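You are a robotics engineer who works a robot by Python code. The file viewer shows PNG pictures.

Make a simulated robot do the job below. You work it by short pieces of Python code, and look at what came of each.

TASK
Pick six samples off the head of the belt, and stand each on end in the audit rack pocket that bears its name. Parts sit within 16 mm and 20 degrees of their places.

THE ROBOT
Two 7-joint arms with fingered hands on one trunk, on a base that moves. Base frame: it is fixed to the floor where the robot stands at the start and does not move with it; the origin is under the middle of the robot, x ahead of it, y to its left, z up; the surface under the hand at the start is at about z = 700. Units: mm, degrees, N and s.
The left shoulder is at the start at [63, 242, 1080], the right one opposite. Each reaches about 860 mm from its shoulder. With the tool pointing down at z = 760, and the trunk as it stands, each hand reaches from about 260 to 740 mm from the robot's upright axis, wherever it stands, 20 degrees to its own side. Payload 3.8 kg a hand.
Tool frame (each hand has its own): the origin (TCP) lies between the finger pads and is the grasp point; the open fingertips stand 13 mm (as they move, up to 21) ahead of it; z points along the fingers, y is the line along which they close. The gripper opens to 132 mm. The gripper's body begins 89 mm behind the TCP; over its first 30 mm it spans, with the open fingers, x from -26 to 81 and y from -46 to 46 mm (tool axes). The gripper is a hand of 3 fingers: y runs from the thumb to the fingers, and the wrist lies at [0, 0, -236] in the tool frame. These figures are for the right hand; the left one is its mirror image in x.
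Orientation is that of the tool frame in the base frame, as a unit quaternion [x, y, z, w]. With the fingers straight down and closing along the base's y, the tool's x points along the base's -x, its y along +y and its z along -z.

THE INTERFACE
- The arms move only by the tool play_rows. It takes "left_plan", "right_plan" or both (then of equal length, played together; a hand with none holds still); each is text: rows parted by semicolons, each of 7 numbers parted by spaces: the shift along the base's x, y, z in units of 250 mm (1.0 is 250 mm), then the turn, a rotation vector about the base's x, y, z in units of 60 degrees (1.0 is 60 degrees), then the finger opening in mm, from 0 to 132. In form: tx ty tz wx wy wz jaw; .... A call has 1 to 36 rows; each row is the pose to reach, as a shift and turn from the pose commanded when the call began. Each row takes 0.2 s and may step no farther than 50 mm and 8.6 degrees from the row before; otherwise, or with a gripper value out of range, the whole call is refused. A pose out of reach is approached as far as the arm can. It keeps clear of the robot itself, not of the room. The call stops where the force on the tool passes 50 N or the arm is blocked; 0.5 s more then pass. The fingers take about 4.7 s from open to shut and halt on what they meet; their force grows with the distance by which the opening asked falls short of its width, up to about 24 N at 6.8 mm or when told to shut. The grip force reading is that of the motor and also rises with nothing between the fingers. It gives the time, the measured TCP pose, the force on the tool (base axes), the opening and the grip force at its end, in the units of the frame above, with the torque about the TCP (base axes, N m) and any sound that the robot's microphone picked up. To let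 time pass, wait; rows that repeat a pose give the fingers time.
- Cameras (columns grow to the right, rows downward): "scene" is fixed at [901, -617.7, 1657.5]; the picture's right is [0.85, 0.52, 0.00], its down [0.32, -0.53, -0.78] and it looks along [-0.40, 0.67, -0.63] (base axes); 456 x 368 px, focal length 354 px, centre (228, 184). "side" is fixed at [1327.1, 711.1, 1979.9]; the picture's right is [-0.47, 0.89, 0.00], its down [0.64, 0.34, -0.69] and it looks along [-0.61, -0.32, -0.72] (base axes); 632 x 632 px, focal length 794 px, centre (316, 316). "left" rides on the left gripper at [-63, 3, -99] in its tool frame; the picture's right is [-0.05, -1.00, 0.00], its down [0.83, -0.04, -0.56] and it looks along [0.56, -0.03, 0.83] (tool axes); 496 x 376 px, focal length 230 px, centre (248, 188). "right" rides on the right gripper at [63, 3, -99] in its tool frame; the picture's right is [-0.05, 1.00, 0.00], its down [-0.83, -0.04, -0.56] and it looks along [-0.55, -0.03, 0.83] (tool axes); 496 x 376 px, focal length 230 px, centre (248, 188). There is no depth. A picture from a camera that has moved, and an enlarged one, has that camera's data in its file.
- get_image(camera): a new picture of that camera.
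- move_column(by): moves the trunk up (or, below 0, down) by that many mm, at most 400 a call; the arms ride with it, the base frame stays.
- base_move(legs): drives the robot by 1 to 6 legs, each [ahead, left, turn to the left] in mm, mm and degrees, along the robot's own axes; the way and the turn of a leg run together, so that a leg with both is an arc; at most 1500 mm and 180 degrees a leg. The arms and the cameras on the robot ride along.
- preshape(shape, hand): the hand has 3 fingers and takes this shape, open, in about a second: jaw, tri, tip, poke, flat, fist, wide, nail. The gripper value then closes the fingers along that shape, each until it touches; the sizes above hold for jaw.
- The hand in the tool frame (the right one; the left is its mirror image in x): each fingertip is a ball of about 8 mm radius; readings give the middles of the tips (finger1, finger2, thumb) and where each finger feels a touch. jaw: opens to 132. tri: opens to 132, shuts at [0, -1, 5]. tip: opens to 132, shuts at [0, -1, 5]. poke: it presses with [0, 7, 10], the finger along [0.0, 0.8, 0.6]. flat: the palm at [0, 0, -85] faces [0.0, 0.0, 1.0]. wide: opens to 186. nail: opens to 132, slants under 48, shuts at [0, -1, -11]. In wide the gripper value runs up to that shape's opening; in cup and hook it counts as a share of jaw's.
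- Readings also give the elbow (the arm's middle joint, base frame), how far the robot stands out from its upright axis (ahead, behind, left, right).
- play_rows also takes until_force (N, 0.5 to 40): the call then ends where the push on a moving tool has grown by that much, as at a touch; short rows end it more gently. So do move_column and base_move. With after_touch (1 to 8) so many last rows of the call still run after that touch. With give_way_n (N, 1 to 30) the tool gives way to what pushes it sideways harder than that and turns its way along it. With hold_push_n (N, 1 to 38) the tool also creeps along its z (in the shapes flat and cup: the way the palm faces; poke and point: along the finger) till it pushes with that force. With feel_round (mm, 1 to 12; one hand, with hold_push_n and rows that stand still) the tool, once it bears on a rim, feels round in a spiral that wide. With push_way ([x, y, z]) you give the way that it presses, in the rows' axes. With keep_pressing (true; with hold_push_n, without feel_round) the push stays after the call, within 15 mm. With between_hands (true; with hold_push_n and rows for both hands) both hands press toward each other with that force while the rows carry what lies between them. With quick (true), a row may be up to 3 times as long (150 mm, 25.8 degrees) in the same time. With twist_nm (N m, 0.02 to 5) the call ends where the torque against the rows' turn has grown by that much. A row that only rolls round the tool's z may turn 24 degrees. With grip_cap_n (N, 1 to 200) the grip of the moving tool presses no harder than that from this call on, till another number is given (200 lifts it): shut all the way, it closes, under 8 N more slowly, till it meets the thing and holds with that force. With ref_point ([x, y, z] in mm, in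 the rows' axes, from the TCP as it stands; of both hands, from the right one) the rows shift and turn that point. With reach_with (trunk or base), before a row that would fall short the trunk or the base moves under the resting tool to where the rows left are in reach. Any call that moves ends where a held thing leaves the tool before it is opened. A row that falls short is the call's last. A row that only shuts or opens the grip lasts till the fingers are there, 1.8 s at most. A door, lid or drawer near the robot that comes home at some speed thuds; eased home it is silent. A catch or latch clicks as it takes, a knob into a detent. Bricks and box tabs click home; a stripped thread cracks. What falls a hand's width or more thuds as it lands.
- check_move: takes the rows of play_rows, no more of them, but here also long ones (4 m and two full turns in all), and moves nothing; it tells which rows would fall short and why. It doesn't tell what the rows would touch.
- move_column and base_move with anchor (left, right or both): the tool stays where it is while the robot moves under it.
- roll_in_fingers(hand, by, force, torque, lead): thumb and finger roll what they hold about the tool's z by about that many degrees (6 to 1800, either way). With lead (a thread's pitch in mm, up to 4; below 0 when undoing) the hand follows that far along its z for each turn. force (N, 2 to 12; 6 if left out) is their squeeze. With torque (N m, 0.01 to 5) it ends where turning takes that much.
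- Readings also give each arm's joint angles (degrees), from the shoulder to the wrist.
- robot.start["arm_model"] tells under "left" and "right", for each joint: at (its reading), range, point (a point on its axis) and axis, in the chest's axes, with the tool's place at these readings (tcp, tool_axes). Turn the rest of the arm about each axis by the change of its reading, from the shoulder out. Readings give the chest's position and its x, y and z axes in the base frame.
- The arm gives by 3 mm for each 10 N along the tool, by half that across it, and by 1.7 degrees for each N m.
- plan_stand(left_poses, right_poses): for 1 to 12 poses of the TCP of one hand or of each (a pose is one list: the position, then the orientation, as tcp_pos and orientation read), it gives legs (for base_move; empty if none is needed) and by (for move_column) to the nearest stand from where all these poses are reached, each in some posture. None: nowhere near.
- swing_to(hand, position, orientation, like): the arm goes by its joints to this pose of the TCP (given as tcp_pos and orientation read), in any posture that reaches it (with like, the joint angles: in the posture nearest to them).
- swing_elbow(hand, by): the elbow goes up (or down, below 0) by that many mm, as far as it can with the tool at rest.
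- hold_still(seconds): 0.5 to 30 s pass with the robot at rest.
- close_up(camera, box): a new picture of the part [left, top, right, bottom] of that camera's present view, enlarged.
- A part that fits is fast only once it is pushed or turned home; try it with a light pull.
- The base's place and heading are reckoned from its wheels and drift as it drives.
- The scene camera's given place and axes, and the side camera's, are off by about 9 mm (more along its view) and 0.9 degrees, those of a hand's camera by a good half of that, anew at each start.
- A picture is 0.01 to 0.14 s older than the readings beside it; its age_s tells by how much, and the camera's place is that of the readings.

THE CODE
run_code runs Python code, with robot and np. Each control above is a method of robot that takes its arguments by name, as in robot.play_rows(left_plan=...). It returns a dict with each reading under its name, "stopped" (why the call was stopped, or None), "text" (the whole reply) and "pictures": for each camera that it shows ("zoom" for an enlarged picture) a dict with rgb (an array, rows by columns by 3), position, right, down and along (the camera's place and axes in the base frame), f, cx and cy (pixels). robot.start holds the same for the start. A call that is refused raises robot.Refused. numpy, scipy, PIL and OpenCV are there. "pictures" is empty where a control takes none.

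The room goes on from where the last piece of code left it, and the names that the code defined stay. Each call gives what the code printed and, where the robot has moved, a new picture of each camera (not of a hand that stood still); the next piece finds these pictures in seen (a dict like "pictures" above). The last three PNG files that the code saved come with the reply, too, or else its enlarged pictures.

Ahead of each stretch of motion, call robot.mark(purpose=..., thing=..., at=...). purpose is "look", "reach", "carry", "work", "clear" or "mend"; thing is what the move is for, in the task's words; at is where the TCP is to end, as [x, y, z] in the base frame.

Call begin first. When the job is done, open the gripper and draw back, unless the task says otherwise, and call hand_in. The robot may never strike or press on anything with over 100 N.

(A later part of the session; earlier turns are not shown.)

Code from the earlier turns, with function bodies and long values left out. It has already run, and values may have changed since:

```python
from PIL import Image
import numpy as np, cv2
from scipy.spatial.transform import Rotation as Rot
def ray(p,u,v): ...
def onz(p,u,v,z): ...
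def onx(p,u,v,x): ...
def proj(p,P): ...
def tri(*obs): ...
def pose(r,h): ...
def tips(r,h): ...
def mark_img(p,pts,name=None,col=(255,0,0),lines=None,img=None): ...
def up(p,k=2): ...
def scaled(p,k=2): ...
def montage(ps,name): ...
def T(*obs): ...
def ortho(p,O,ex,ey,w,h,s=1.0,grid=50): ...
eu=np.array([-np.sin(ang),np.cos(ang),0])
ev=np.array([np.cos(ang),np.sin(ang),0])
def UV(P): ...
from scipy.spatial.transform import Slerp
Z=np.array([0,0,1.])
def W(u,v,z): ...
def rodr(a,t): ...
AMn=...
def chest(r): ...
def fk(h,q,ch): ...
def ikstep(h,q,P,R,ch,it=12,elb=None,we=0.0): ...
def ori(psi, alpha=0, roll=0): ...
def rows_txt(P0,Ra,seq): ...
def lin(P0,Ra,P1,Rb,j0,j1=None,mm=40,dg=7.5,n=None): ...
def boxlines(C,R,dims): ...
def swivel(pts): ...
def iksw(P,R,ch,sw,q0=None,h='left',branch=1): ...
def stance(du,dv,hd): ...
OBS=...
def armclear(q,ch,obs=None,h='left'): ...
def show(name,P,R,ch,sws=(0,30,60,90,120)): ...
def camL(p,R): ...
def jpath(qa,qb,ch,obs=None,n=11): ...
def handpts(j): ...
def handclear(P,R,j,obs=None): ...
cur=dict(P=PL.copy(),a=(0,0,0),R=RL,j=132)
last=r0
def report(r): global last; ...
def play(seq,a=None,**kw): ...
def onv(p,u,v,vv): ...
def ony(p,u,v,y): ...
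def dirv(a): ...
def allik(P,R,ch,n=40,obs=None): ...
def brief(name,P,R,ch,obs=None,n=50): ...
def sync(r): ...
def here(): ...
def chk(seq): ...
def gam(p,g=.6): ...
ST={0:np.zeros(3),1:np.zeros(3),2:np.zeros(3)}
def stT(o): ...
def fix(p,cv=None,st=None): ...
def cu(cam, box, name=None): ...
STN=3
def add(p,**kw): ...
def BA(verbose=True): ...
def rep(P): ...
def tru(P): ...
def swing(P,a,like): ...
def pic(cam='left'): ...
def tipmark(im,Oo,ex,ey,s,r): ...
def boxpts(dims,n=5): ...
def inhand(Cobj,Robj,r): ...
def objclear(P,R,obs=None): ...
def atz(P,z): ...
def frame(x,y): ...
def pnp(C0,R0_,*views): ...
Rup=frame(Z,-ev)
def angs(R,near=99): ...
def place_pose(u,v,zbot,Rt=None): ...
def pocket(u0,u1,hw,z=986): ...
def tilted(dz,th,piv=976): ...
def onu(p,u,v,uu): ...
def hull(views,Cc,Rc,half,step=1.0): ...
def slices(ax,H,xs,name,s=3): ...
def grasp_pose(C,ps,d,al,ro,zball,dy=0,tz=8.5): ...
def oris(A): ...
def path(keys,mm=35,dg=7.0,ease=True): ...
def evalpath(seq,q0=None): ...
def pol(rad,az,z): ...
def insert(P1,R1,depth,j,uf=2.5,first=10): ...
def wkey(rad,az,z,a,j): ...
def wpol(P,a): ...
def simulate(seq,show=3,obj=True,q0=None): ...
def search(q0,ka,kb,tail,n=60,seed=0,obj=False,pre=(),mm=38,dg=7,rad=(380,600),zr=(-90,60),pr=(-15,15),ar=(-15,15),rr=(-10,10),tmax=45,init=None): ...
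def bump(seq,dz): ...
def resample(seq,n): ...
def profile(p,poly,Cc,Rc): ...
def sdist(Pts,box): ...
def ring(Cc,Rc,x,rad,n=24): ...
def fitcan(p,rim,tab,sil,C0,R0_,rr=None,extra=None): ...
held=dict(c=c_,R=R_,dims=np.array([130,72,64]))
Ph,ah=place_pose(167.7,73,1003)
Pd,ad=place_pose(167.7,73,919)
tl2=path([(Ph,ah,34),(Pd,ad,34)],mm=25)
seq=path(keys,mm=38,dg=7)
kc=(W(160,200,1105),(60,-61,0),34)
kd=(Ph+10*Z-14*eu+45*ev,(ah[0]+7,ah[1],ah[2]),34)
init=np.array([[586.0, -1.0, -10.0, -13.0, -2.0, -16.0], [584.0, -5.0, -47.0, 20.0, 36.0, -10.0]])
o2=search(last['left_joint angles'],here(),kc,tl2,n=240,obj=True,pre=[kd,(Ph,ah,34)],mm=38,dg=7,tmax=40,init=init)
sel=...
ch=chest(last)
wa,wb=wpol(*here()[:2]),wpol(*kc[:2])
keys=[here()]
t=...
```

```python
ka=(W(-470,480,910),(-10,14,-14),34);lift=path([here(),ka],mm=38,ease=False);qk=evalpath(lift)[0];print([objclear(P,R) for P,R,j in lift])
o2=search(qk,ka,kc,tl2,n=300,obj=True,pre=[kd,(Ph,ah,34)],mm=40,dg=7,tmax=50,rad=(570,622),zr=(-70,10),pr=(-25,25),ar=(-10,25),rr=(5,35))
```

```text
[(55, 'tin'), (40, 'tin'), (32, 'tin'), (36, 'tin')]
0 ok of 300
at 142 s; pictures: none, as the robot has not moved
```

```python
keys=[here(),ka,(pol(640,34,905),(5,-8,10),34),(pol(670,58,1040),(55,-40,5),34),kc,kd,(Ph,ah,34)]
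seq=path(keys,mm=40,dg=7);print(len(seq),[wpol(*k[:2]).round() for k in keys]);simulate(seq+tl2,2)
print(evalpath(seq),evalpath(tl2,evalpath(seq)[0]))
```

```text
37 [array([ 606.,  -27., 1082.]), array([ 600.,  -17., 1132.]), array([ 589.,   33., 1135.]), array([ 519.,   60., 1220.]), array([ 278.,   71., 1219.]), array([ 296.,   99., 1205.]), array([ 345.,  108., 1195.])]
0 [-553.  409.  888.] [-11.  25. -18.] [ 94  54 -50  55 -75 108 -55] 0 el [-306.  321. 1061.] (115, 'upper', 'ledge') (94, 'tin') (63, 'tin')
2 [-502.  465.  906.] [-10.  17. -16.] [ 96  60 -51  53 -79 107 -61] 0 el [-278.  324. 1082.] (126, 'upper', 'ledge') (117, 'tin') (41, 'tin')
4 [-429.  486.  910.] [-10.  11. -12.] [ 91  72 -49  63 -80 104 -62] 0 el [-212.  316. 1091.] (129, 'upper', 'ledge') (132, 'tin') (38, 'tin')
6 [-351.  496.  909.] [-9.  8. -8.] [ 84  82 -48  70 -80 101 -65] 0 el [-155.  297. 1104.] (128, 'upper', 'ledge') (146, 'tin') (67, 'tin')
8 [-274.  503.  909.] [-7.  5. -4.] [ 78  91 -47  73 -80  97 -69] 0 el [-111.  273. 1121.] (126, 'upper', 'ledge') (184, 'tin') (116, 'tin')
10 [-196.  509.  908.] [-6.  3. -0.] [ 71  99 -48  73 -78  92 -76] 0 el [ -80.  247. 1142.] (125, 'upper', 'ledge') (193, 'belt') (120, 'belt')
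12 [-118.  513.  907.] [-4.  1.  3.] [ 65 106 -50  71 -76  86 -83] 0 el [ -61.  225. 1163.] (123, 'upper', 'ledge') (191, 'belt') (117, 'belt')
14 [-41. 514. 906.] [-1. -1.  7.] [ 59 111 -55  66 -71  79 -91] 0 el [ -51.  209. 1179.] (122, 'upper', 'ledge') (189, 'belt') (114, 'belt')
16 [ 37. 513. 905.] [ 2. -4.  9.] [  55  114  -61   58  -63   71 -100] 0 el [ -46.  200. 1187.] (121, 'upper', 'ledge') (163, 'bottle') (111, 'belt')
18 [114. 505. 907.] [  7. -10.  10.] [  51  115  -72   50  -48   63 -110] 0 el [ -42.  194. 1189.] (121, 'upper', 'ledge') (128, 'bottle') (48, 'bottle')
20 [180. 474. 930.] [ 19. -16.   9.] [  49  121  -86   49  -29   55 -113] 0 el [ -37.  175. 1210.] (120, 'upper', 'ledge') (139, 'bottle') (52, 'bottle')
22 [231. 436. 962.] [ 32. -23.   8.] [  50  127  -97   53  -18   49 -111] 0 el [ -35.  150. 1236.] (121, 'upper', 'ledge') (169, 'bottle') (79, 'bottle')
24 [274. 392. 997.] [ 44. -30.   7.] [  51  134 -105   59  -13   41 -105] 0 el [ -38.  121. 1265.] (121, 'upper', 'ledge') (169, 'oat') (112, 'bottle')
26 [ 305.  337. 1038.] [ 55. -39.   5.] [  51  144 -110   71  -11   29 -101] 0 el [ -50.   78. 1301.] (117, 'wrist', 'oat') (122, 'oat') (125, 'rack')
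28 [ 262.  286. 1071.] [ 58. -49.   3.] [ -13  147 -106   97   97   47 -169] 0 el [-166.  202. 1299.] (80, 'wrist', 'oat') (73, 'oat') (87, 'rack')
30 [ 199.  246. 1093.] [ 59. -56.   1.] [ -66  147  -96  117  126   88 -166] 11 el [-183.  276. 1170.] (72, 'wrist', 'oat') (64, 'oat') (57, 'rack')
32 [ 157.  185. 1106.] [ 59. -62.   0.] [ -66  147 -101  132  128   99 -172] 15 el [-184.  276. 1173.] (96, 'wrist', 'oat') (63, 'oat') (23, 'rack')
34 [ 156.  114. 1108.] [ 46. -66.   2.] [ -66  133 -106  129  127  115 -172] 69 el [-115.  246. 1187.] (96, 'wrist', 'oat') (43, 'oat') (26, 'rack')
36 [ 171.   59. 1098.] [ 38. -66.   2.] [ -66  125 -104  122  126  115 -172] 109 el [ -74.  219. 1192.] (64, 'wrist', 'oat') (26, 'oat') (16, 'rack')
38 [ 171.   59. 1067.] [ 38. -66.   2.] [ -66  124 -100  121  125  115 -172] 119 el [ -68.  215. 1190.] (49, 'wrist', 'oat') (26, 'oat') (-16, 'rack')
40 [ 171.   59. 1025.] [ 38. -66.   2.] [ -66  122  -96  120  124  115 -172] 133 el [ -59.  208. 1189.] (34, 'wrist', 'oat') (16, 'rack') (-30, 'rack')
41 [ 171.   59. 1014.] [ 38. -66.   2.] [ -66  121  -94  119  124  115 -172] 138 el [ -56.  206. 1189.] (31, 'wrist', 'oat') (6, 'rack') (-36, 'rack')
(array([ -66.  ,  147.  ,  -97.95,  125.93,  128.35,   95.93, -171.08]), np.float64(16.5), 72, 60) (array([ -66.  ,  124.34, -102.88,  121.96,  126.12,  115.  , -172.  ]), np.float64(112.1), 59, 23)
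at 142 s; pictures: none, as the robot has not moved
```

```python
import inspect, time
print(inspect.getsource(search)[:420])
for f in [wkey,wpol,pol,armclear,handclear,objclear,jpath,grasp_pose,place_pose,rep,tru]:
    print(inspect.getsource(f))
print(AMn['left']['rng'])
print(OBS)
ch=chest(last);q0=np.array(last['left_joint angles'])
for sw in range(100,150,5):
    q,e=iksw(cur['P'],cur['R'],ch,sw,q0)
    pts=fk('left',q,ch)[2]
    print(sw,q.round(),round(e,1),UV(pts[3]).round(),armclear(q,ch))
```

```text
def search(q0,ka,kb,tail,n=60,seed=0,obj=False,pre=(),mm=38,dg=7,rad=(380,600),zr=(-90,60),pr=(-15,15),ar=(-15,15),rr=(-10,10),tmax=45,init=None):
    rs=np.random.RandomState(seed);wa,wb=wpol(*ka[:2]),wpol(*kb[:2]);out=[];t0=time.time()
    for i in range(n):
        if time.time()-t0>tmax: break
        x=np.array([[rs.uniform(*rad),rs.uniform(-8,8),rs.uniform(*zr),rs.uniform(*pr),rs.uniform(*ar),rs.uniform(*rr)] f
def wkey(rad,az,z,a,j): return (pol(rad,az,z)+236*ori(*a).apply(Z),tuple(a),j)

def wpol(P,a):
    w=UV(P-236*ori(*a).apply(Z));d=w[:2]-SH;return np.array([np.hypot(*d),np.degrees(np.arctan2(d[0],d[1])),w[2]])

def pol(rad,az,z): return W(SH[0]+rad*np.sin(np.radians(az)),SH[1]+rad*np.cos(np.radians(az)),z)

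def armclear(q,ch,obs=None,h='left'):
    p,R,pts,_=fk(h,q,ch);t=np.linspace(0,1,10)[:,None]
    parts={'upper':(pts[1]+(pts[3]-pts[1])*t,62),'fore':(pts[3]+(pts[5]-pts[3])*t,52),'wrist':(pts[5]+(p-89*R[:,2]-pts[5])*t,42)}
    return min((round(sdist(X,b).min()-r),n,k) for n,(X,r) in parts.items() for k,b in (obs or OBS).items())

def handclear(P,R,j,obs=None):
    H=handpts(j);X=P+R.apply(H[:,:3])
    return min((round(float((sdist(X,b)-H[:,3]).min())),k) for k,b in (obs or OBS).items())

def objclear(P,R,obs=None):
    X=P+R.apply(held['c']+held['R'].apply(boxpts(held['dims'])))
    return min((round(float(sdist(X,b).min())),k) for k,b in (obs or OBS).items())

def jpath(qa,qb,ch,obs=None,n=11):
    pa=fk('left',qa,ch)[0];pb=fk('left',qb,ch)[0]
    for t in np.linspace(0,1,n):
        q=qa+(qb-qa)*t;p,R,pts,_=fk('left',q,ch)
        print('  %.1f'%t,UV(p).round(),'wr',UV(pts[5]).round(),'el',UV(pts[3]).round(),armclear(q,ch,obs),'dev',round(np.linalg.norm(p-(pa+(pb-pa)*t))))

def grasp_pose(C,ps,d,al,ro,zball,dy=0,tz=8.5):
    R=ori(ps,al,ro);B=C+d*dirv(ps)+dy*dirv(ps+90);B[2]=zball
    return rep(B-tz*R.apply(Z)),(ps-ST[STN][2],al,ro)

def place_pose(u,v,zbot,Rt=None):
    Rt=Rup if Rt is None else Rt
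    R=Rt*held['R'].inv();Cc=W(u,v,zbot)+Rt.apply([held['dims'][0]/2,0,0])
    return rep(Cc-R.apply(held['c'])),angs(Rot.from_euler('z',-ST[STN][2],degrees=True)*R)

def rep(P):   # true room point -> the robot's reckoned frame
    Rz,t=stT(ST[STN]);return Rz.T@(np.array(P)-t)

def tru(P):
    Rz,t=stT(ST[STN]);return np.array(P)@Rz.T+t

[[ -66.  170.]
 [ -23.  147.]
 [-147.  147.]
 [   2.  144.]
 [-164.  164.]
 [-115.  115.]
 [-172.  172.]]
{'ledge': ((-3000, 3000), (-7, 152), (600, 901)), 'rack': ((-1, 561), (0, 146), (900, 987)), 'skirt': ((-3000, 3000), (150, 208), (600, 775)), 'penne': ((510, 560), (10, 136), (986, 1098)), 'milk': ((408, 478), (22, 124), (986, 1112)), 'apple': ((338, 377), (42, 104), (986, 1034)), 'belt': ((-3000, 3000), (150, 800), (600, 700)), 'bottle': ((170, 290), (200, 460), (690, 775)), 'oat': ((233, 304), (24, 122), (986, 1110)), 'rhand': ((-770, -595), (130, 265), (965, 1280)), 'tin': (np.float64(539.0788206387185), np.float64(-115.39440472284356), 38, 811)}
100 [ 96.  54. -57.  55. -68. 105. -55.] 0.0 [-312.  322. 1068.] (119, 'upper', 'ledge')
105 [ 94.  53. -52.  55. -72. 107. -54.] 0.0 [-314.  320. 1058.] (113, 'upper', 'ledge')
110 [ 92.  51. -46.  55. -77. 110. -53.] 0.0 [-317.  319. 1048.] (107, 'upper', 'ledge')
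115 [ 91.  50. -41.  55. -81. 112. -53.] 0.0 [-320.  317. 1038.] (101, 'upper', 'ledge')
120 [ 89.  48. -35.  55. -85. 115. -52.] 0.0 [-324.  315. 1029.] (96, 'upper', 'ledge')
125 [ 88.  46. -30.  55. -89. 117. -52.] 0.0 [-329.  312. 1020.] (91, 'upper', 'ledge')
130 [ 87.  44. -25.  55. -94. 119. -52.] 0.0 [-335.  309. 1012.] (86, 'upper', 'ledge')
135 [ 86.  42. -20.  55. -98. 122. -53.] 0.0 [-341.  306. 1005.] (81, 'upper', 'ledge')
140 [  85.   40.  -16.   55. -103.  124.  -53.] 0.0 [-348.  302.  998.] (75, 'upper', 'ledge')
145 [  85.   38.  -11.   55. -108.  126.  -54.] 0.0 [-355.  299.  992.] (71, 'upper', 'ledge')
at 142 s; pictures: none, as the robot has not moved
```

```python
ka=(W(-470,480,910),(-10,14,-14),34)
k0=(cur['P'].copy(),tuple(cur['a']),34)
s0=path([k0,ka]);qa,em,cl,dq=evalpath(s0);print(len(s0),qa.round(),swivel(fk('left',qa,ch)[2]))
print(UV(kc[0]),kc[1],UV(kd[0]),kd[1],UV(Ph),ah,len(tl2))
for sw in range(100,160,5):
    q,e=iksw(ka[0],ori(*ka[1]),ch,sw,qa)
    pts=fk('left',q,ch)[2]
    print(sw,q.round(),round(e,1),UV(pts[3]).round(),armclear(q,ch))
for sw in (125,):
    q,e=iksw(ka[0],ori(*ka[1]),ch,sw,qa)
    o=search(q,ka,kc,tl2,n=150,obj=True,pre=[kd,(Ph,tuple(ah),34)],init=np.array([[586,-1,-10,-13,-2,-16],[584,-5,-47,20,36,-10]]),tmax=40)
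```

```text
5 [ 94.  65. -50.  57. -80. 106. -62.] 103.10337960874209
[ 160.  200. 1105.] (60, -61, 0) [ 156.78  104.47 1108.4 ] (np.float64(44.641031266100114), np.float64(-65.72992567059848), np.float64(1.7785030547691012)) [ 170.78   59.47 1098.4 ] (np.float64(37.641031266100114), np.float64(-65.72992567059848), np.float64(1.7785030547691012)) 5
100 [ 96.  66. -54.  57. -78. 104. -62.] 0.0 [-249.  322. 1093.] (131, 'upper', 'ledge')
105 [ 93.  64. -48.  57. -82. 107. -62.] 0.0 [-251.  322. 1083.] (126, 'upper', 'ledge')
110 [ 91.  63. -42.  56. -86. 109. -61.] 0.0 [-255.  322. 1073.] (121, 'upper', 'ledge')
115 [ 89.  61. -36.  56. -91. 112. -61.] 0.0 [-259.  321. 1063.] (115, 'upper', 'ledge')
120 [ 88.  59. -30.  56. -95. 114. -61.] 0.0 [-264.  321. 1053.] (110, 'upper', 'ledge')
125 [ 86.  57. -25.  56. -99. 117. -62.] 0.0 [-270.  320. 1045.] (104, 'upper', 'ledge')
130 [  85.   55.  -20.   56. -104.  119.  -62.] 0.0 [-276.  319. 1036.] (100, 'upper', 'ledge')
135 [  84.   53.  -15.   56. -109.  121.  -63.] 0.0 [-283.  317. 1029.] (95, 'upper', 'ledge')
140 [  84.   50.  -10.   56. -114.  124.  -64.] 0.0 [-290.  316. 1022.] (91, 'upper', 'ledge')
145 [  84.   48.   -6.   56. -119.  126.  -66.] 0.0 [-299.  314. 1015.] (88, 'upper', 'ledge')
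150 [  83.   46.   -1.   56. -124.  128.  -67.] 0.0 [-307.  312. 1010.] (84, 'upper', 'ledge')
155 [  83.   44.    3.   56. -130.  130.  -69.] 0.0 [-316.  310. 1005.] (81, 'upper', 'ledge')
36.1 (30, array([ -36.,   -6.,  112.,  125.,  -89.,   64., -106.]), 54, 23, 17, 44, 23) [[597.0, -4.0, -29.0, -16.0, 18.0, -17.0], [585.0, -5.0, -38.0, 16.0, 34.0, -15.0]]
36.5 (30, array([ -36.,   -6.,  112.,  125.,  -89.,   64., -106.]), 53, 23, 17, 44, 23) [[587.0, -3.0, -34.0, -13.0, 16.0, -14.0], [589.0, -5.0, -46.0, 17.0, 35.0, -14.0]]
138 ok of 150
at 142 s; pictures: none, as the robot has not moved
```

```python
x125=o[0][3]
res={}
for sw in (112,118):
    q,e=iksw(ka[0],ori(*ka[1]),ch,sw,qa)
    print('ka',sw)
    res['ka',sw]=search(q,ka,kc,tl2,n=80,obj=True,pre=[kd,(Ph,tuple(ah),34)],init=x125,tmax=15)
for sw in (118,):
    q,e=iksw(cur['P'],cur['R'],ch,sw,q0)
    q1,em,cl,dq=evalpath(s0,q);print(q1.round(),swivel(fk('left',q1,ch)[2]))
    res['k0',sw]=search(q1,ka,kc,tl2,n=80,obj=True,pre=[kd,(Ph,tuple(ah),34)],init=x125,tmax=15)
    res['k0d',sw]=search(q,k0,kc,tl2,n=80,obj=True,pre=[kd,(Ph,tuple(ah),34)],init=x125,tmax=15)
```

```text
ka 112
35.1 (29, array([ -39.,   -7.,  109.,  125.,  -88.,   60., -106.]), 67, 23, 18, 44, 23) [[560.0, 3.0, -42.0, -12.0, 9.0, -27.0], [541.0, -4.0, -33.0, 3.0, 32.0, -3.0]]
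35.5 (29, array([ -42.,   -8.,  105.,  125.,  -87.,   57., -106.]), 69, 23, 19, 44, 23) [[572.0, 7.0, -32.0, -5.0, 11.0, -25.0], [548.0, -5.0, -39.0, 3.0, 31.0, -9.0]]
52 ok of 80
ka 118
35.1 (29, array([ -39.,   -7.,  109.,  125.,  -88.,   61., -106.]), 56, 23, 18, 44, 23) [[589.0, -3.0, -23.0, -14.0, 16.0, -18.0], [568.0, -8.0, -56.0, 6.0, 37.0, -16.0]]
35.1 (29, array([ -38.,   -6.,  110.,  125.,  -89.,   62., -106.]), 62, 23, 18, 44, 23) [[597.0, -2.0, -18.0, -13.0, 12.0, -23.0], [581.0, -10.0, -53.0, 5.0, 35.0, -15.0]]
72 ok of 80
[ 89.  61. -37.  56. -90. 111. -61.] 114.08882132906437
36.7 (31, array([ -40.,   -7.,  107.,  125.,  -87.,   59., -106.]), 55, 23, 19, 44, 24) [[569.0, -7.0, -35.0, -9.0, 6.0, -20.0], [558.0, -5.0, -54.0, 14.0, 37.0, -13.0]]
36.9 (30, array([ -40.,   -7.,  108.,  125.,  -88.,   60., -106.]), 55, 23, 20, 44, 23) [[572.0, -8.0, -26.0, -9.0, 8.0, -20.0], [558.0, -5.0, -52.0, 14.0, 35.0, -12.0]]
71 ok of 80
38.9 (32, array([ -35.,   -6.,  113.,  125.,  -90.,   64., -106.]), 54, 23, 19, 44, 23) [[570.0, -6.0, -24.0, -17.0, 16.0, -16.0], [532.0, -9.0, -34.0, 13.0, 27.0, -12.0]]
39.1 (33, array([ -40.,   -7.,  108.,  125.,  -88.,   60., -106.]), 61, 23, 18, 44, 23) [[563.0, -4.0, -26.0, -15.0, 14.0, -18.0], [554.0, -7.0, -46.0, 19.0, 28.0, -12.0]]
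74 ok of 80
at 142 s; pictures: none, as the robot has not moved
```

```python
x112=res['ka',112][0][3]
res['ka',103]=search(qa,ka,kc,tl2,n=200,obj=True,pre=[kd,(Ph,tuple(ah),34)],init=x112,tmax=25)
res['k0d',106]=search(q0,k0,kc,tl2,n=200,obj=True,pre=[kd,(Ph,tuple(ah),34)],init=x112,tmax=25)
```

```text
0 ok of 200
41.7 (34, array([ -49.,   -9.,   98.,  125.,  -83.,   50., -107.]), 69, 23, 22, 44, 23) [[539.0, 9.0, -57.0, -13.0, -1.0, -38.0], [563.0, -4.0, -59.0, -7.0, 38.0, -4.0]]
41.7 (34, array([ -49.,   -9.,   98.,  125.,  -84.,   50., -107.]), 69, 23, 22, 44, 23) [[529.0, 10.0, -57.0, -16.0, -3.0, -40.0], [560.0, -4.0, -58.0, -7.0, 41.0, -4.0]]
7 ok of 200
at 142 s; pictures: none, as the robot has not moved
```

```python
sA=res['k0d',106][0][2]
simulate(sA,2)
print(chk(sA))
q118,e=iksw(cur['P'],cur['R'],ch,118,q0)
sB=res['k0d',118][0][2]
simulate(sB,2,q0=q118)
```

```text
0 [-554.  401.  886.] [-10.  25. -22.] [ 92  56 -48  59 -72 106 -54] 0 el [-292.  321. 1054.] (111, 'upper', 'ledge') (89, 'tin') (65, 'tin')
2 [-504.  428.  898.] [ -9.  16. -31.] [ 81  69 -40  70 -67  96 -59] 0 el [-206.  312. 1052.] (107, 'upper', 'ledge') (84, 'tin') (42, 'tin')
4 [-444.  453.  910.] [ -7.   7. -40.] [ 65  81 -30  76 -58  84 -66] 0 el [-127.  282. 1060.] (109, 'upper', 'ledge') (96, 'tin') (36, 'tin')
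6 [-373.  474.  918.] [ -4.  -1. -47.] [ 43  92 -19  78 -44  73 -77] 0 el [ -65.  241. 1088.] (87, 'upper', 'rack') (129, 'tin') (48, 'tin')
8 [-300.  489.  923.] [  1.  -5. -50.] [ 17 101  -6  75 -25  67 -91] 0 el [ -38.  211. 1128.] (93, 'upper', 'rack') (178, 'tin') (86, 'tin')
10 [-225.  495.  920.] [  5.  -4. -47.] [-14 105  15  67 -18  71 -98] 0 el [ -32.  197. 1151.] (106, 'upper', 'rack') (188, 'belt') (140, 'tin')
12 [-151.  488.  910.] [ 11.  -2. -38.] [-25 100  32  63 -34  76 -91] 0 el [ -14.  179. 1141.] (92, 'upper', 'rack') (181, 'belt') (135, 'belt')
14 [-79. 472. 899.] [ 18.   2. -26.] [-33  98  42  60 -47  81 -85] 0 el [  -4.  166. 1142.] (91, 'upper', 'rack') (174, 'belt') (117, 'belt')
16 [-10. 447. 888.] [ 26.   5. -14.] [-40  96  48  59 -58  84 -79] 0 el [   3.  155. 1146.] (93, 'upper', 'rack') (167, 'belt') (105, 'belt')
18 [ 47. 406. 896.] [35.  3. -8.] [-49  86  62  67 -70  86 -68] 0 el [  32.  106. 1143.] (87, 'upper', 'rack') (139, 'bottle') (109, 'belt')
20 [ 79. 373. 936.] [42. -8. -6.] [-57  73  77  84 -81  83 -56] 0 el [  54.   35. 1150.] (91, 'upper', 'rack') (159, 'bottle') (132, 'bottle')
22 [102. 344. 979.] [ 48. -20.  -4.] [-62  63  86  98 -90  79 -45] 0 el [  60.  -27. 1159.] (100, 'upper', 'rack') (139, 'rack') (115, 'ledge')
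24 [ 121.  312. 1022.] [ 52. -33.  -3.] [ -65   54   92  110 -100   76  -36] 0 el [  54.  -82. 1165.] (115, 'upper', 'rack') (116, 'rack') (102, 'rack')
26 [ 139.  275. 1065.] [ 57. -46.  -2.] [ -66   44   96  121 -110   75  -30] 0 el [  43. -133. 1161.] (121, 'wrist', 'rack') (109, 'rack') (78, 'rack')
28 [ 156.  219. 1101.] [ 60. -59.  -1.] [ -65   32   99  131 -121   73  -29] 0 el [  17. -196. 1141.] (107, 'wrist', 'oat') (79, 'oat') (39, 'rack')
30 [ 157.  147. 1108.] [ 53. -65.   1.] [ -62   12  101  136 -113   59  -49] 0 el [ -48. -277. 1095.] (95, 'wrist', 'oat') (44, 'oat') (25, 'rack')
32 [ 164.   76. 1104.] [ 40. -66.   2.] [-60  -2 104 126 -82  51 -91] 0 el [-111. -316. 1062.] (75, 'wrist', 'oat') (33, 'oat') (21, 'rack')
33 [ 171.   59. 1098.] [ 38. -66.   2.] [ -58   -4  104  122  -76   53 -101] 0 el [-116. -317. 1050.] (69, 'wrist', 'oat') (26, 'oat') (16, 'rack')
every row is in reach
0 [-548.  403.  885.] [-11.  26. -20.] [ 88  51 -36  57 -83 113 -54] 0 el [-305.  317. 1032.] (98, 'upper', 'ledge') (86, 'tin') (60, 'tin')
2 [-480.  435.  892.] [ -9.  21. -24.] [ 81  61 -31  62 -80 111 -59] 0 el [-237.  315. 1033.] (97, 'upper', 'ledge') (80, 'tin') (23, 'tin')
4 [-409.  461.  898.] [ -7.  16. -27.] [ 72  71 -25  64 -76 107 -64] 0 el [-177.  302. 1041.] (99, 'upper', 'ledge') (106, 'tin') (24, 'tin')
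6 [-335.  479.  903.] [ -3.  12. -28.] [ 62  80 -18  66 -72 103 -69] 0 el [-121.  278. 1055.] (106, 'upper', 'ledge') (143, 'tin') (63, 'tin')
8 [-260.  490.  907.] [  6.   8. -27.] [ 43  90 -10  68 -65  94 -69] 0 el [ -67.  243. 1083.] (86, 'upper', 'rack') (180, 'belt') (113, 'tin')
10 [-194.  496.  909.] [ 18.   5. -25.] [ 11 100   8  68 -54  82 -68] 0 el [ -34.  206. 1129.] (91, 'upper', 'rack') (184, 'belt') (131, 'belt')
12 [-135.  501.  911.] [ 31.   2. -23.] [-12  95  36  70 -63  80 -58] 0 el [  -8.  178. 1119.] (71, 'upper', 'rack') (187, 'belt') (129, 'belt')
14 [-77. 503. 914.] [ 43.  -1. -21.] [-20  90  48  71 -74  80 -47] 0 el [   9.  155. 1109.] (59, 'upper', 'rack') (191, 'belt') (127, 'belt')
16 [-13. 496. 923.] [ 52.  -8. -17.] [-28  86  58  74 -86  79 -38] 0 el [  25.  129. 1107.] (56, 'upper', 'rack') (200, 'belt') (127, 'belt')
18 [ 38. 457. 960.] [ 55. -20. -13.] [ -38   77   73   89 -100   83  -30] 0 el [  48.   77. 1105.] (55, 'upper', 'rack') (199, 'bottle') (155, 'belt')
20 [  76.  406. 1002.] [ 57. -31.  -9.] [ -44   68   84  102 -110   87  -26] 0 el [  61.   23. 1105.] (54, 'upper', 'rack') (191, 'rack') (161, 'bottle')
22 [ 108.  351. 1042.] [ 58. -41.  -6.] [ -49   59   92  113 -117   89  -26] 0 el [  65.  -34. 1104.] (58, 'upper', 'rack') (153, 'rack') (154, 'rack')
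24 [ 135.  289. 1078.] [ 59. -51.  -3.] [ -51   48   98  123 -122   89  -29] 0 el [  58.  -97. 1096.] (75, 'upper', 'rack') (123, 'rack') (99, 'rack')
26 [ 156.  221. 1102.] [ 60. -59.  -1.] [ -52   35  103  131 -124   85  -36] 0 el [  35. -166. 1075.] (104, 'upper', 'rack') (80, 'oat') (41, 'rack')
28 [ 158.  147. 1108.] [ 53. -64.   1.] [ -49   16  110  135 -115   74  -56] 0 el [ -23. -242. 1029.] (95, 'wrist', 'oat') (44, 'oat') (25, 'rack')
30 [ 164.   76. 1104.] [ 40. -66.   2.] [-46   3 117 126 -89  67 -90] 0 el [ -82. -283.  999.] (75, 'wrist', 'oat') (34, 'oat') (21, 'rack')
31 [ 171.   59. 1098.] [ 38. -66.   2.] [-45   1 117 122 -84  68 -98] 0 el [ -89. -285.  992.] (69, 'wrist', 'oat') (26, 'oat') (16, 'rack')
at 142 s; pictures: scene, side
```

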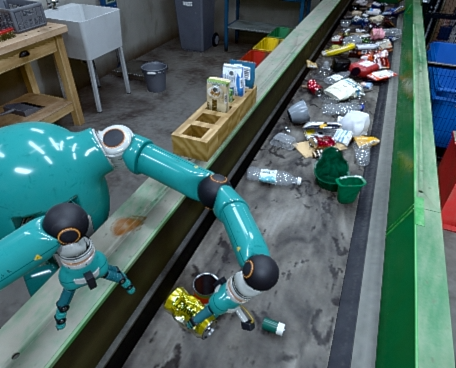

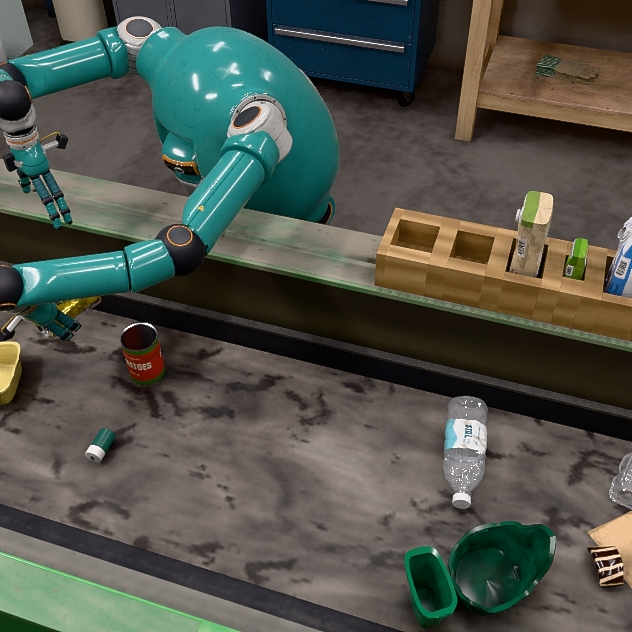

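```python
full=sA+tl2
for dz in (-10,-5,0,5,10):
    s=[(P+dz*np.sin(np.pi*min(1,(i+1)/24))*Z,R,j) for i,(P,R,j) in enumerate(sA)]
    print(dz,chk(s+[tl2[2],tl2[-1]]),evalpath(s)[1])
```

```text
-10 every row is in reach 0.0
-5 every row is in reach 0.0
0 every row is in reach 0.0
5 every row is in reach 0.0
10 every row is in reach 0.0
at 142 s; pictures: scene, side
```

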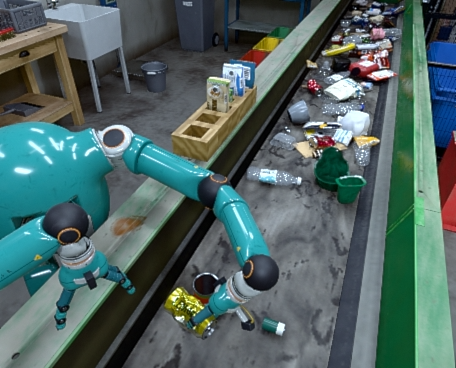

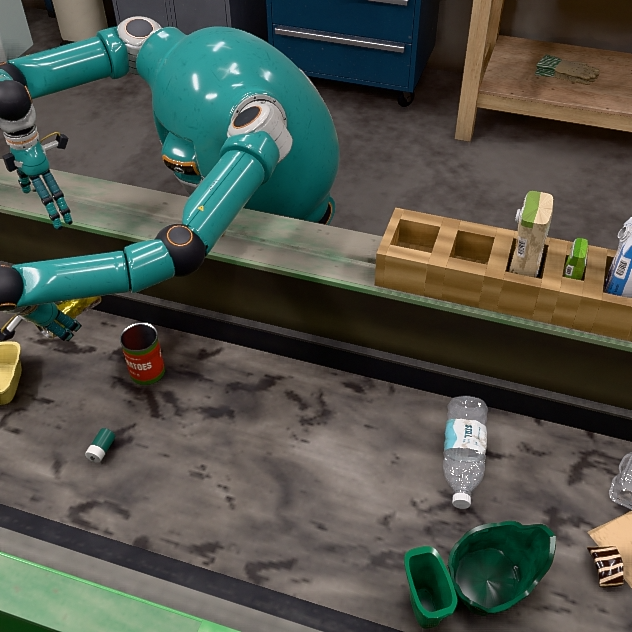

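```python
pb=robot.get_image(camera='left')['pictures']['left']
robot.mark(purpose='carry',thing='lemon can',at=[float(x) for x in Pd])
sl=Slerp([0,1],Rot.concatenate([sA[27][1],sA[28][1]]))
s1=sA[:28]+[((sA[27][0]+sA[28][0])/2,sl(.5),34)]
s1=[(P+4*np.sin(np.pi*min(1,(i+1)/12))*Z,R,j) for i,(P,R,j) in enumerate(s1)]
t=chk(s1);print(t)
if 'every row' in t:
    r=play(s1,angs(s1[-1][1]))
    pa=robot.get_image(camera='left')['pictures']['left']
    montage([scaled(pb,2)['rgb'] if isinstance(scaled(pb,2),dict) else scaled(pb,2),scaled(pa,2)['rgb'] if isinstance(scaled(pa,2),dict) else scaled(pa,2)],'m.png')
```

```text
every row is in reach
stopped: None | t 148.5
 tcp [ 343.9  446.9 1092.2] uv [ 152.96  234.11 1092.2 ] ang [ 59.05 -55.59  -0.86] gap 50.1 grip 9.9 F [-0.1, -0.5, -0.3] T [0.05, -0.01, 0.02]
 q [ -49.    38.4  102.7  128.3 -123.3   89.1  -37.6] elbow [  41.53 -142.66 1064.1 ] sw 115 (87, 'upper', 'rack') chest [  41.1 -217.  1092.6] [8.3, -203.6, -23.9]
  left_touch [[-12.4, 27.4, 5.3], [11.2, 25.9, 5.1], [-1.1, -28.3, 5.5]]
  left joints allow a turn about the tool's z of [140.0, -230.0]
  stops so far 2
  []
at 149 s; pictures: scene, left, side, m.png.png
```

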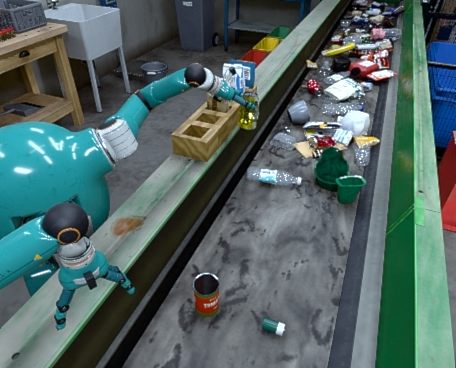

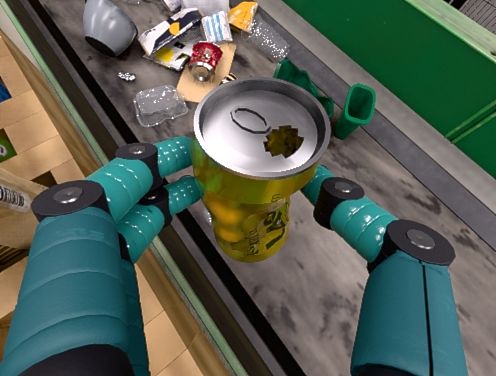

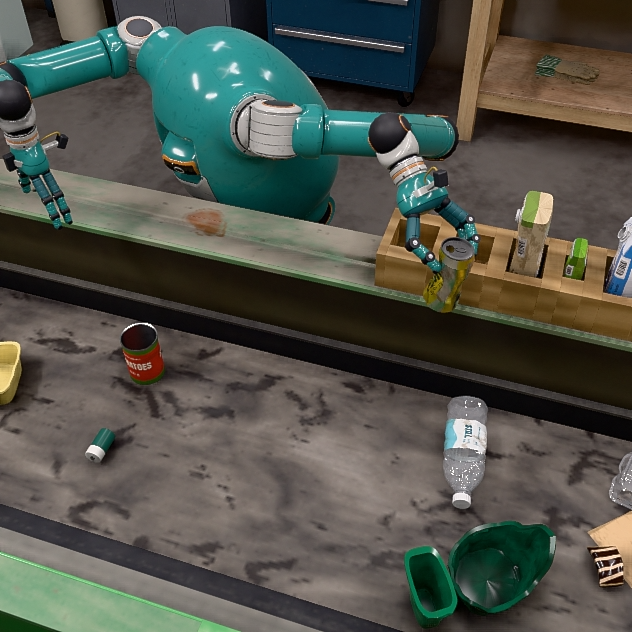

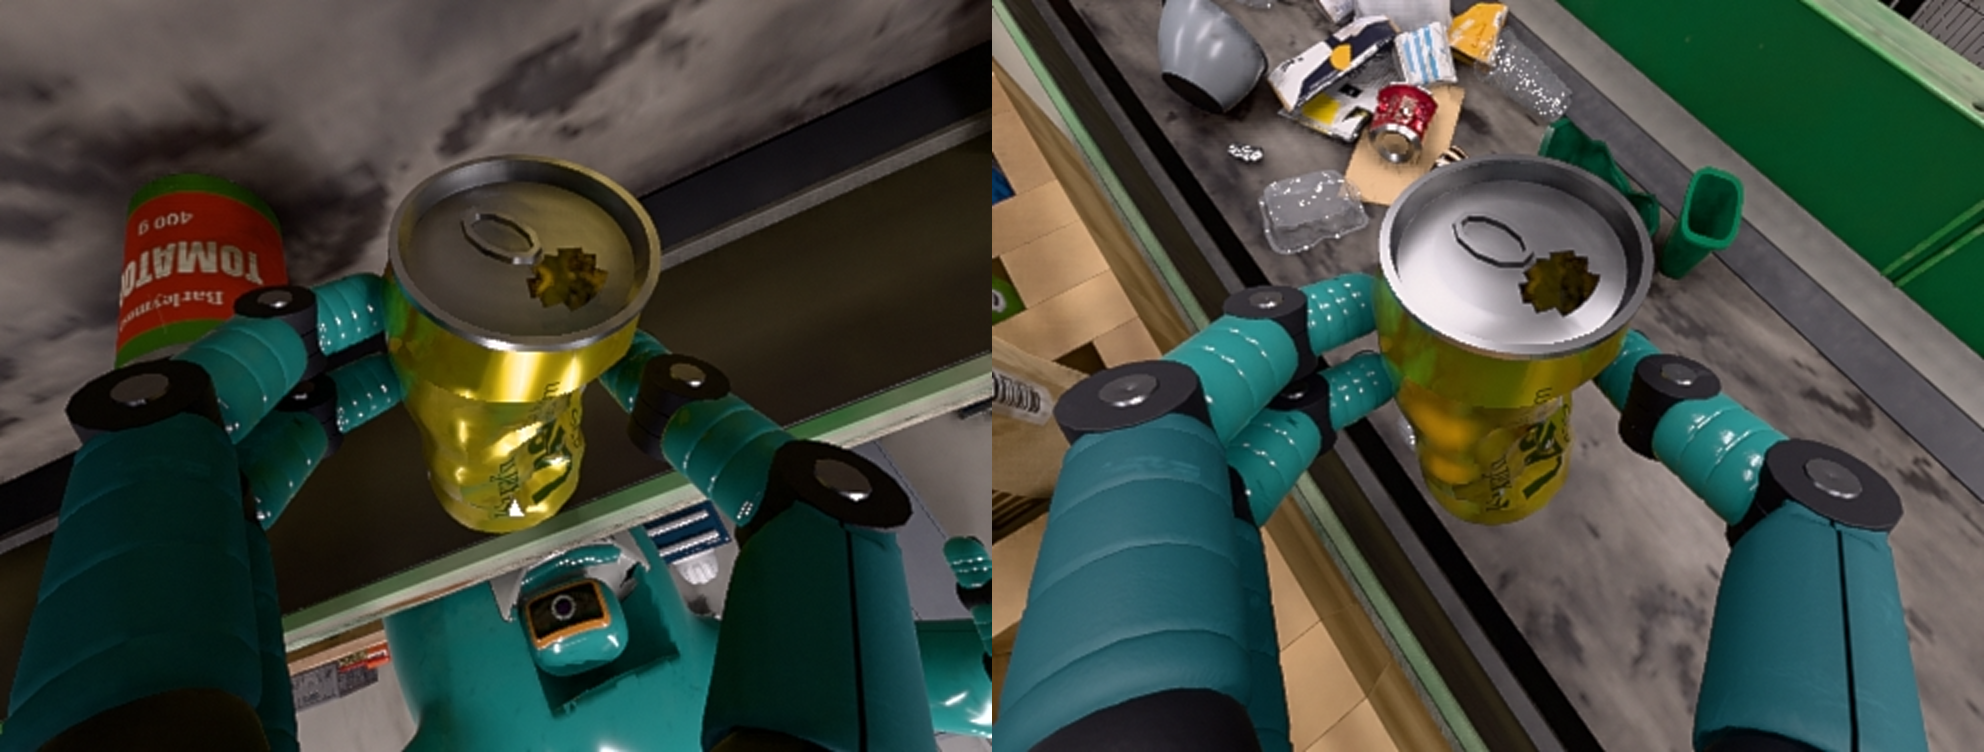

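```python
print(held, Rup.as_matrix())
```

```text
{'c': array([23.45, -6.74, 21.49]), 'R': Rotation.from_matrix(array([[-0.91,  0.37,  0.17],
                            [ 0.03,  0.48, -0.88],
                            [-0.41, -0.79, -0.45]])), 'dims': array([130,  72,  64])} [[ 0.   -0.99  0.16]
 [ 0.   -0.16 -0.99]
 [ 1.    0.   -0.  ]]
at 149 s; pictures: none, as the robot has not moved
```

```python
def canpose(r=None):
    P,R=pose(r or last,'left');R=Rot.from_euler('z',ST[STN][2],degrees=True)*R
    return tru(P)+R.apply(held['c']),R*held['R']
def canlines(C,R): return ring(C,R,64,28.8)+ring(C,R,-56,33.3)+ring(C,R,-65,26)
Cc,Rc=canpose();print(UV(Cc),Rc.apply([1,0,0]))
ps=cu('side',[400,220,500,320]);pc=cu('scene',[215,78,280,143]);pl=cu('left',[150,60,370,280])
montage([mark_img(fix(p),[],lines=canlines(Cc,Rc)) for p in (ps,pc,pl)],'m')
print([p['rgb'].shape for p in (ps,pc,pl)])
```

```text
[ 148.79  244.51 1060.82] [0.05 0.17 0.98]
[(632, 632, 3), (368, 456, 3), (376, 496, 3)]
at 149 s; pictures: m.png
```

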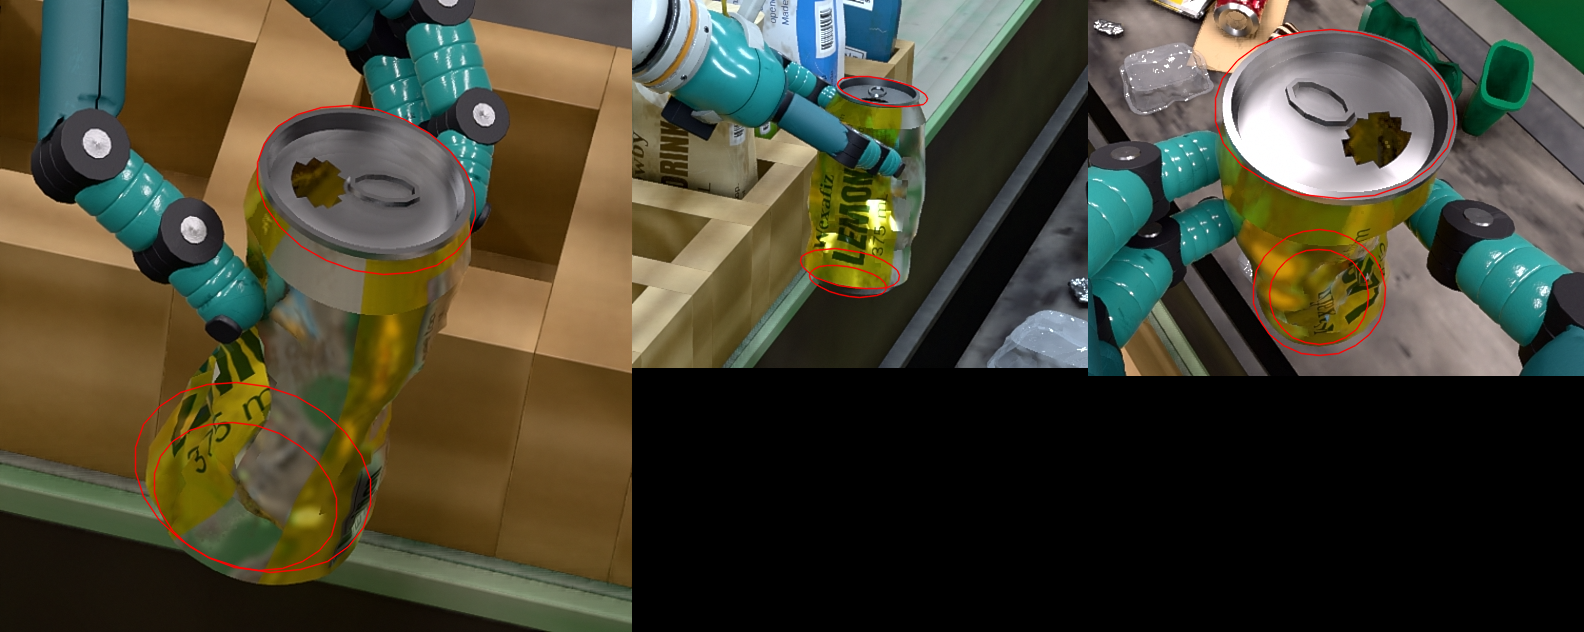

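```python
pl3=scaled(pl,3);Image.fromarray(mark_img(fix(pl3),[],lines=canlines(Cc,Rc)[:48])).save('m.png')
Image.fromarray(mark_img(fix(scaled(pc,3)),[],lines=canlines(Cc,Rc)[:48])).save('m2.png')
```

```text
at 149 s; pictures: m.png, m2.png
```

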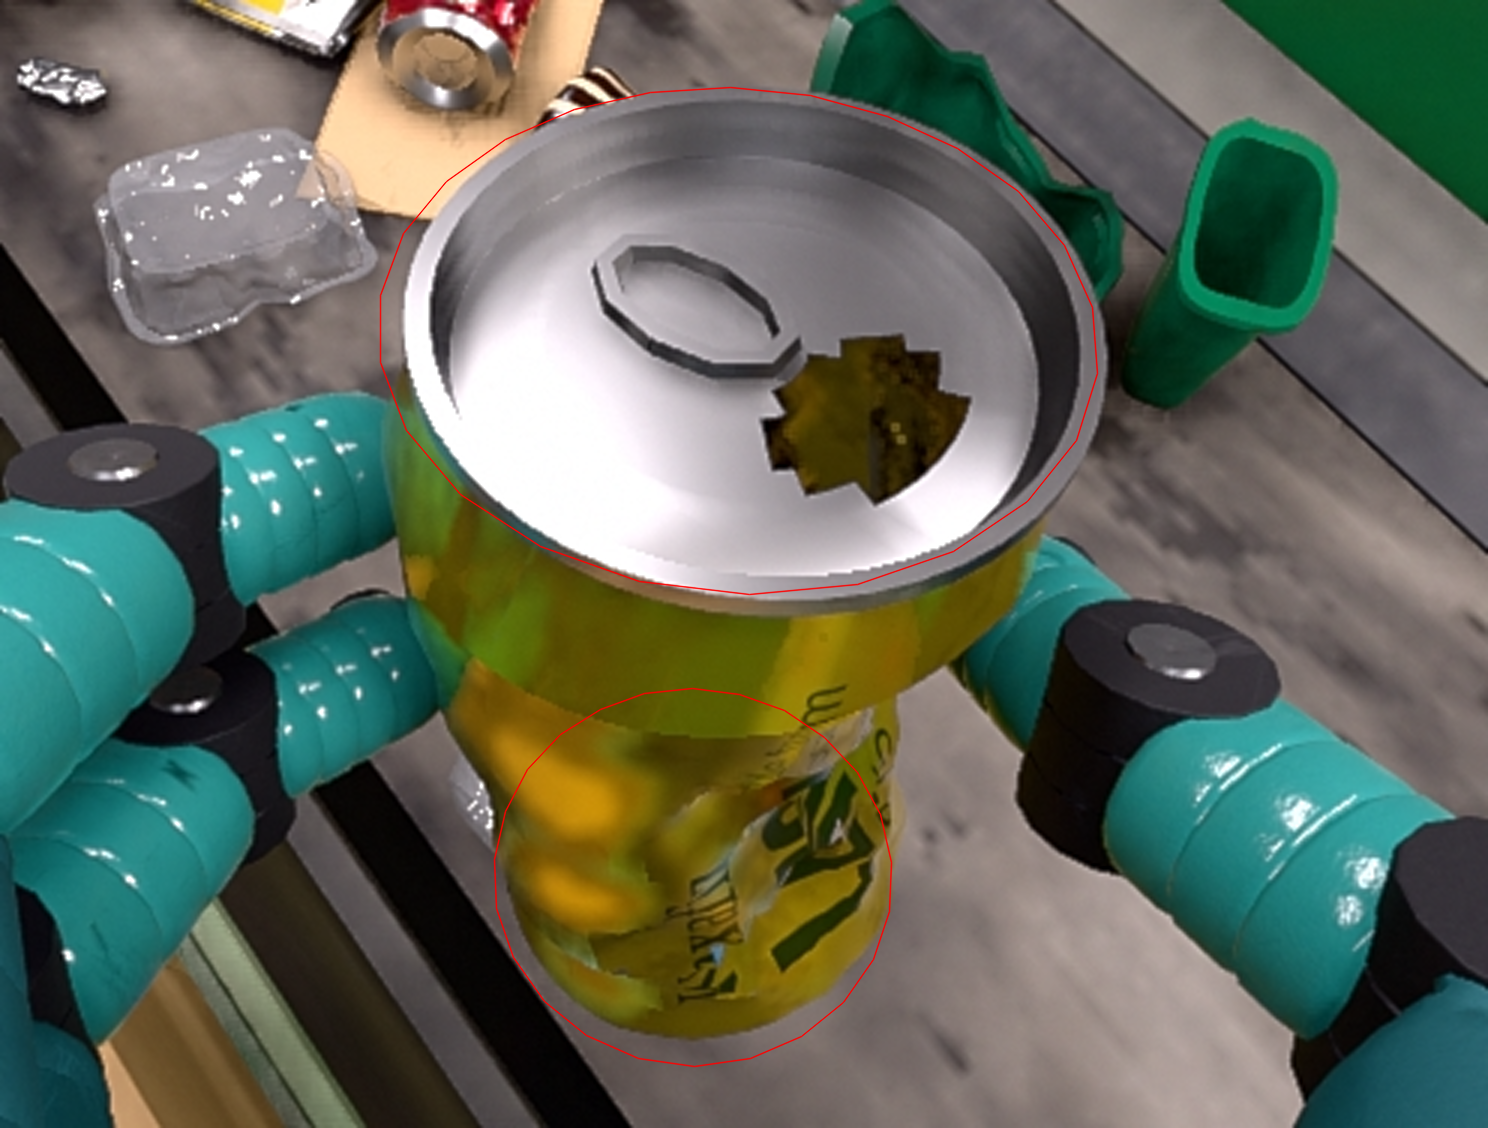

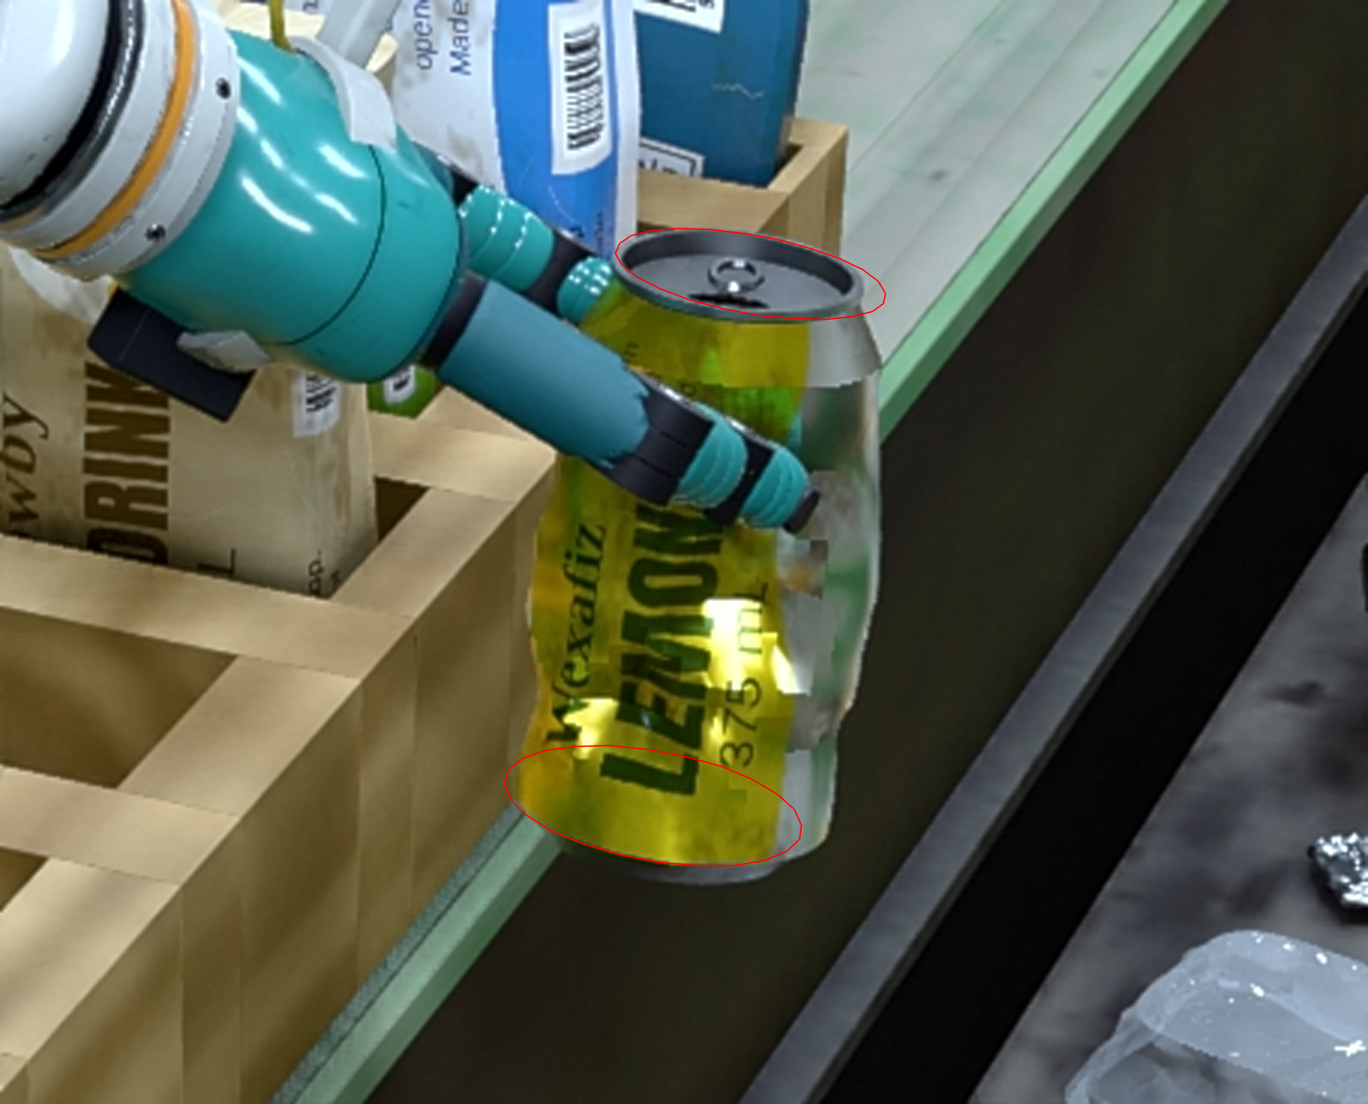

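```python
pc3=scaled(pc,3)
top=T((pc3,738,275),(ps,362,183));bot=T((pc3,673,806),(ps,258,486))
print(top,bot)
rim=[(404,330),(430,225),(520,140),(620,105),(730,93),(850,107),(960,155),(1050,230),(1107,350),(1075,470),(980,555),(860,598),(750,600),(620,570),(500,505),(425,415)]
sil=[(510,895),(540,970),(600,1018),(690,1038),(780,1022),(850,970),(885,900)]
Cn,Rn,_=fitcan(pl3,rim,[(600,265),(800,355)],sil,Cc,Rc,rr=27.2)
print(UV(Cn+Rn.apply([64,0,0])),UV(Cn+Rn.apply([-56,0,0])),Rn.apply([1,0,0]))
print(UV(Cc+Rc.apply([64,0,0])),UV(Cc+Rc.apply([-56,0,0])),Rc.apply([1,0,0]))
```

```text
(array([ 356.1 ,  453.85, 1123.42]), [0.0, 0.0]) (array([ 355.3 ,  437.36, 1005.31]), [0.4, 0.4])
rms 0.46 [ 356.13  445.18 1061.46] [ 75.51 -82.39  45.  ] tab 89.68933176073516
[ 157.12  249.3  1124.9 ] [ 142.54  242.96 1005.95] [0.03 0.13 0.99]
[ 159.3   249.51 1123.75] [ 139.59  240.14 1005.75] [0.05 0.17 0.98]
at 149 s; pictures: none, as the robot has not moved
```

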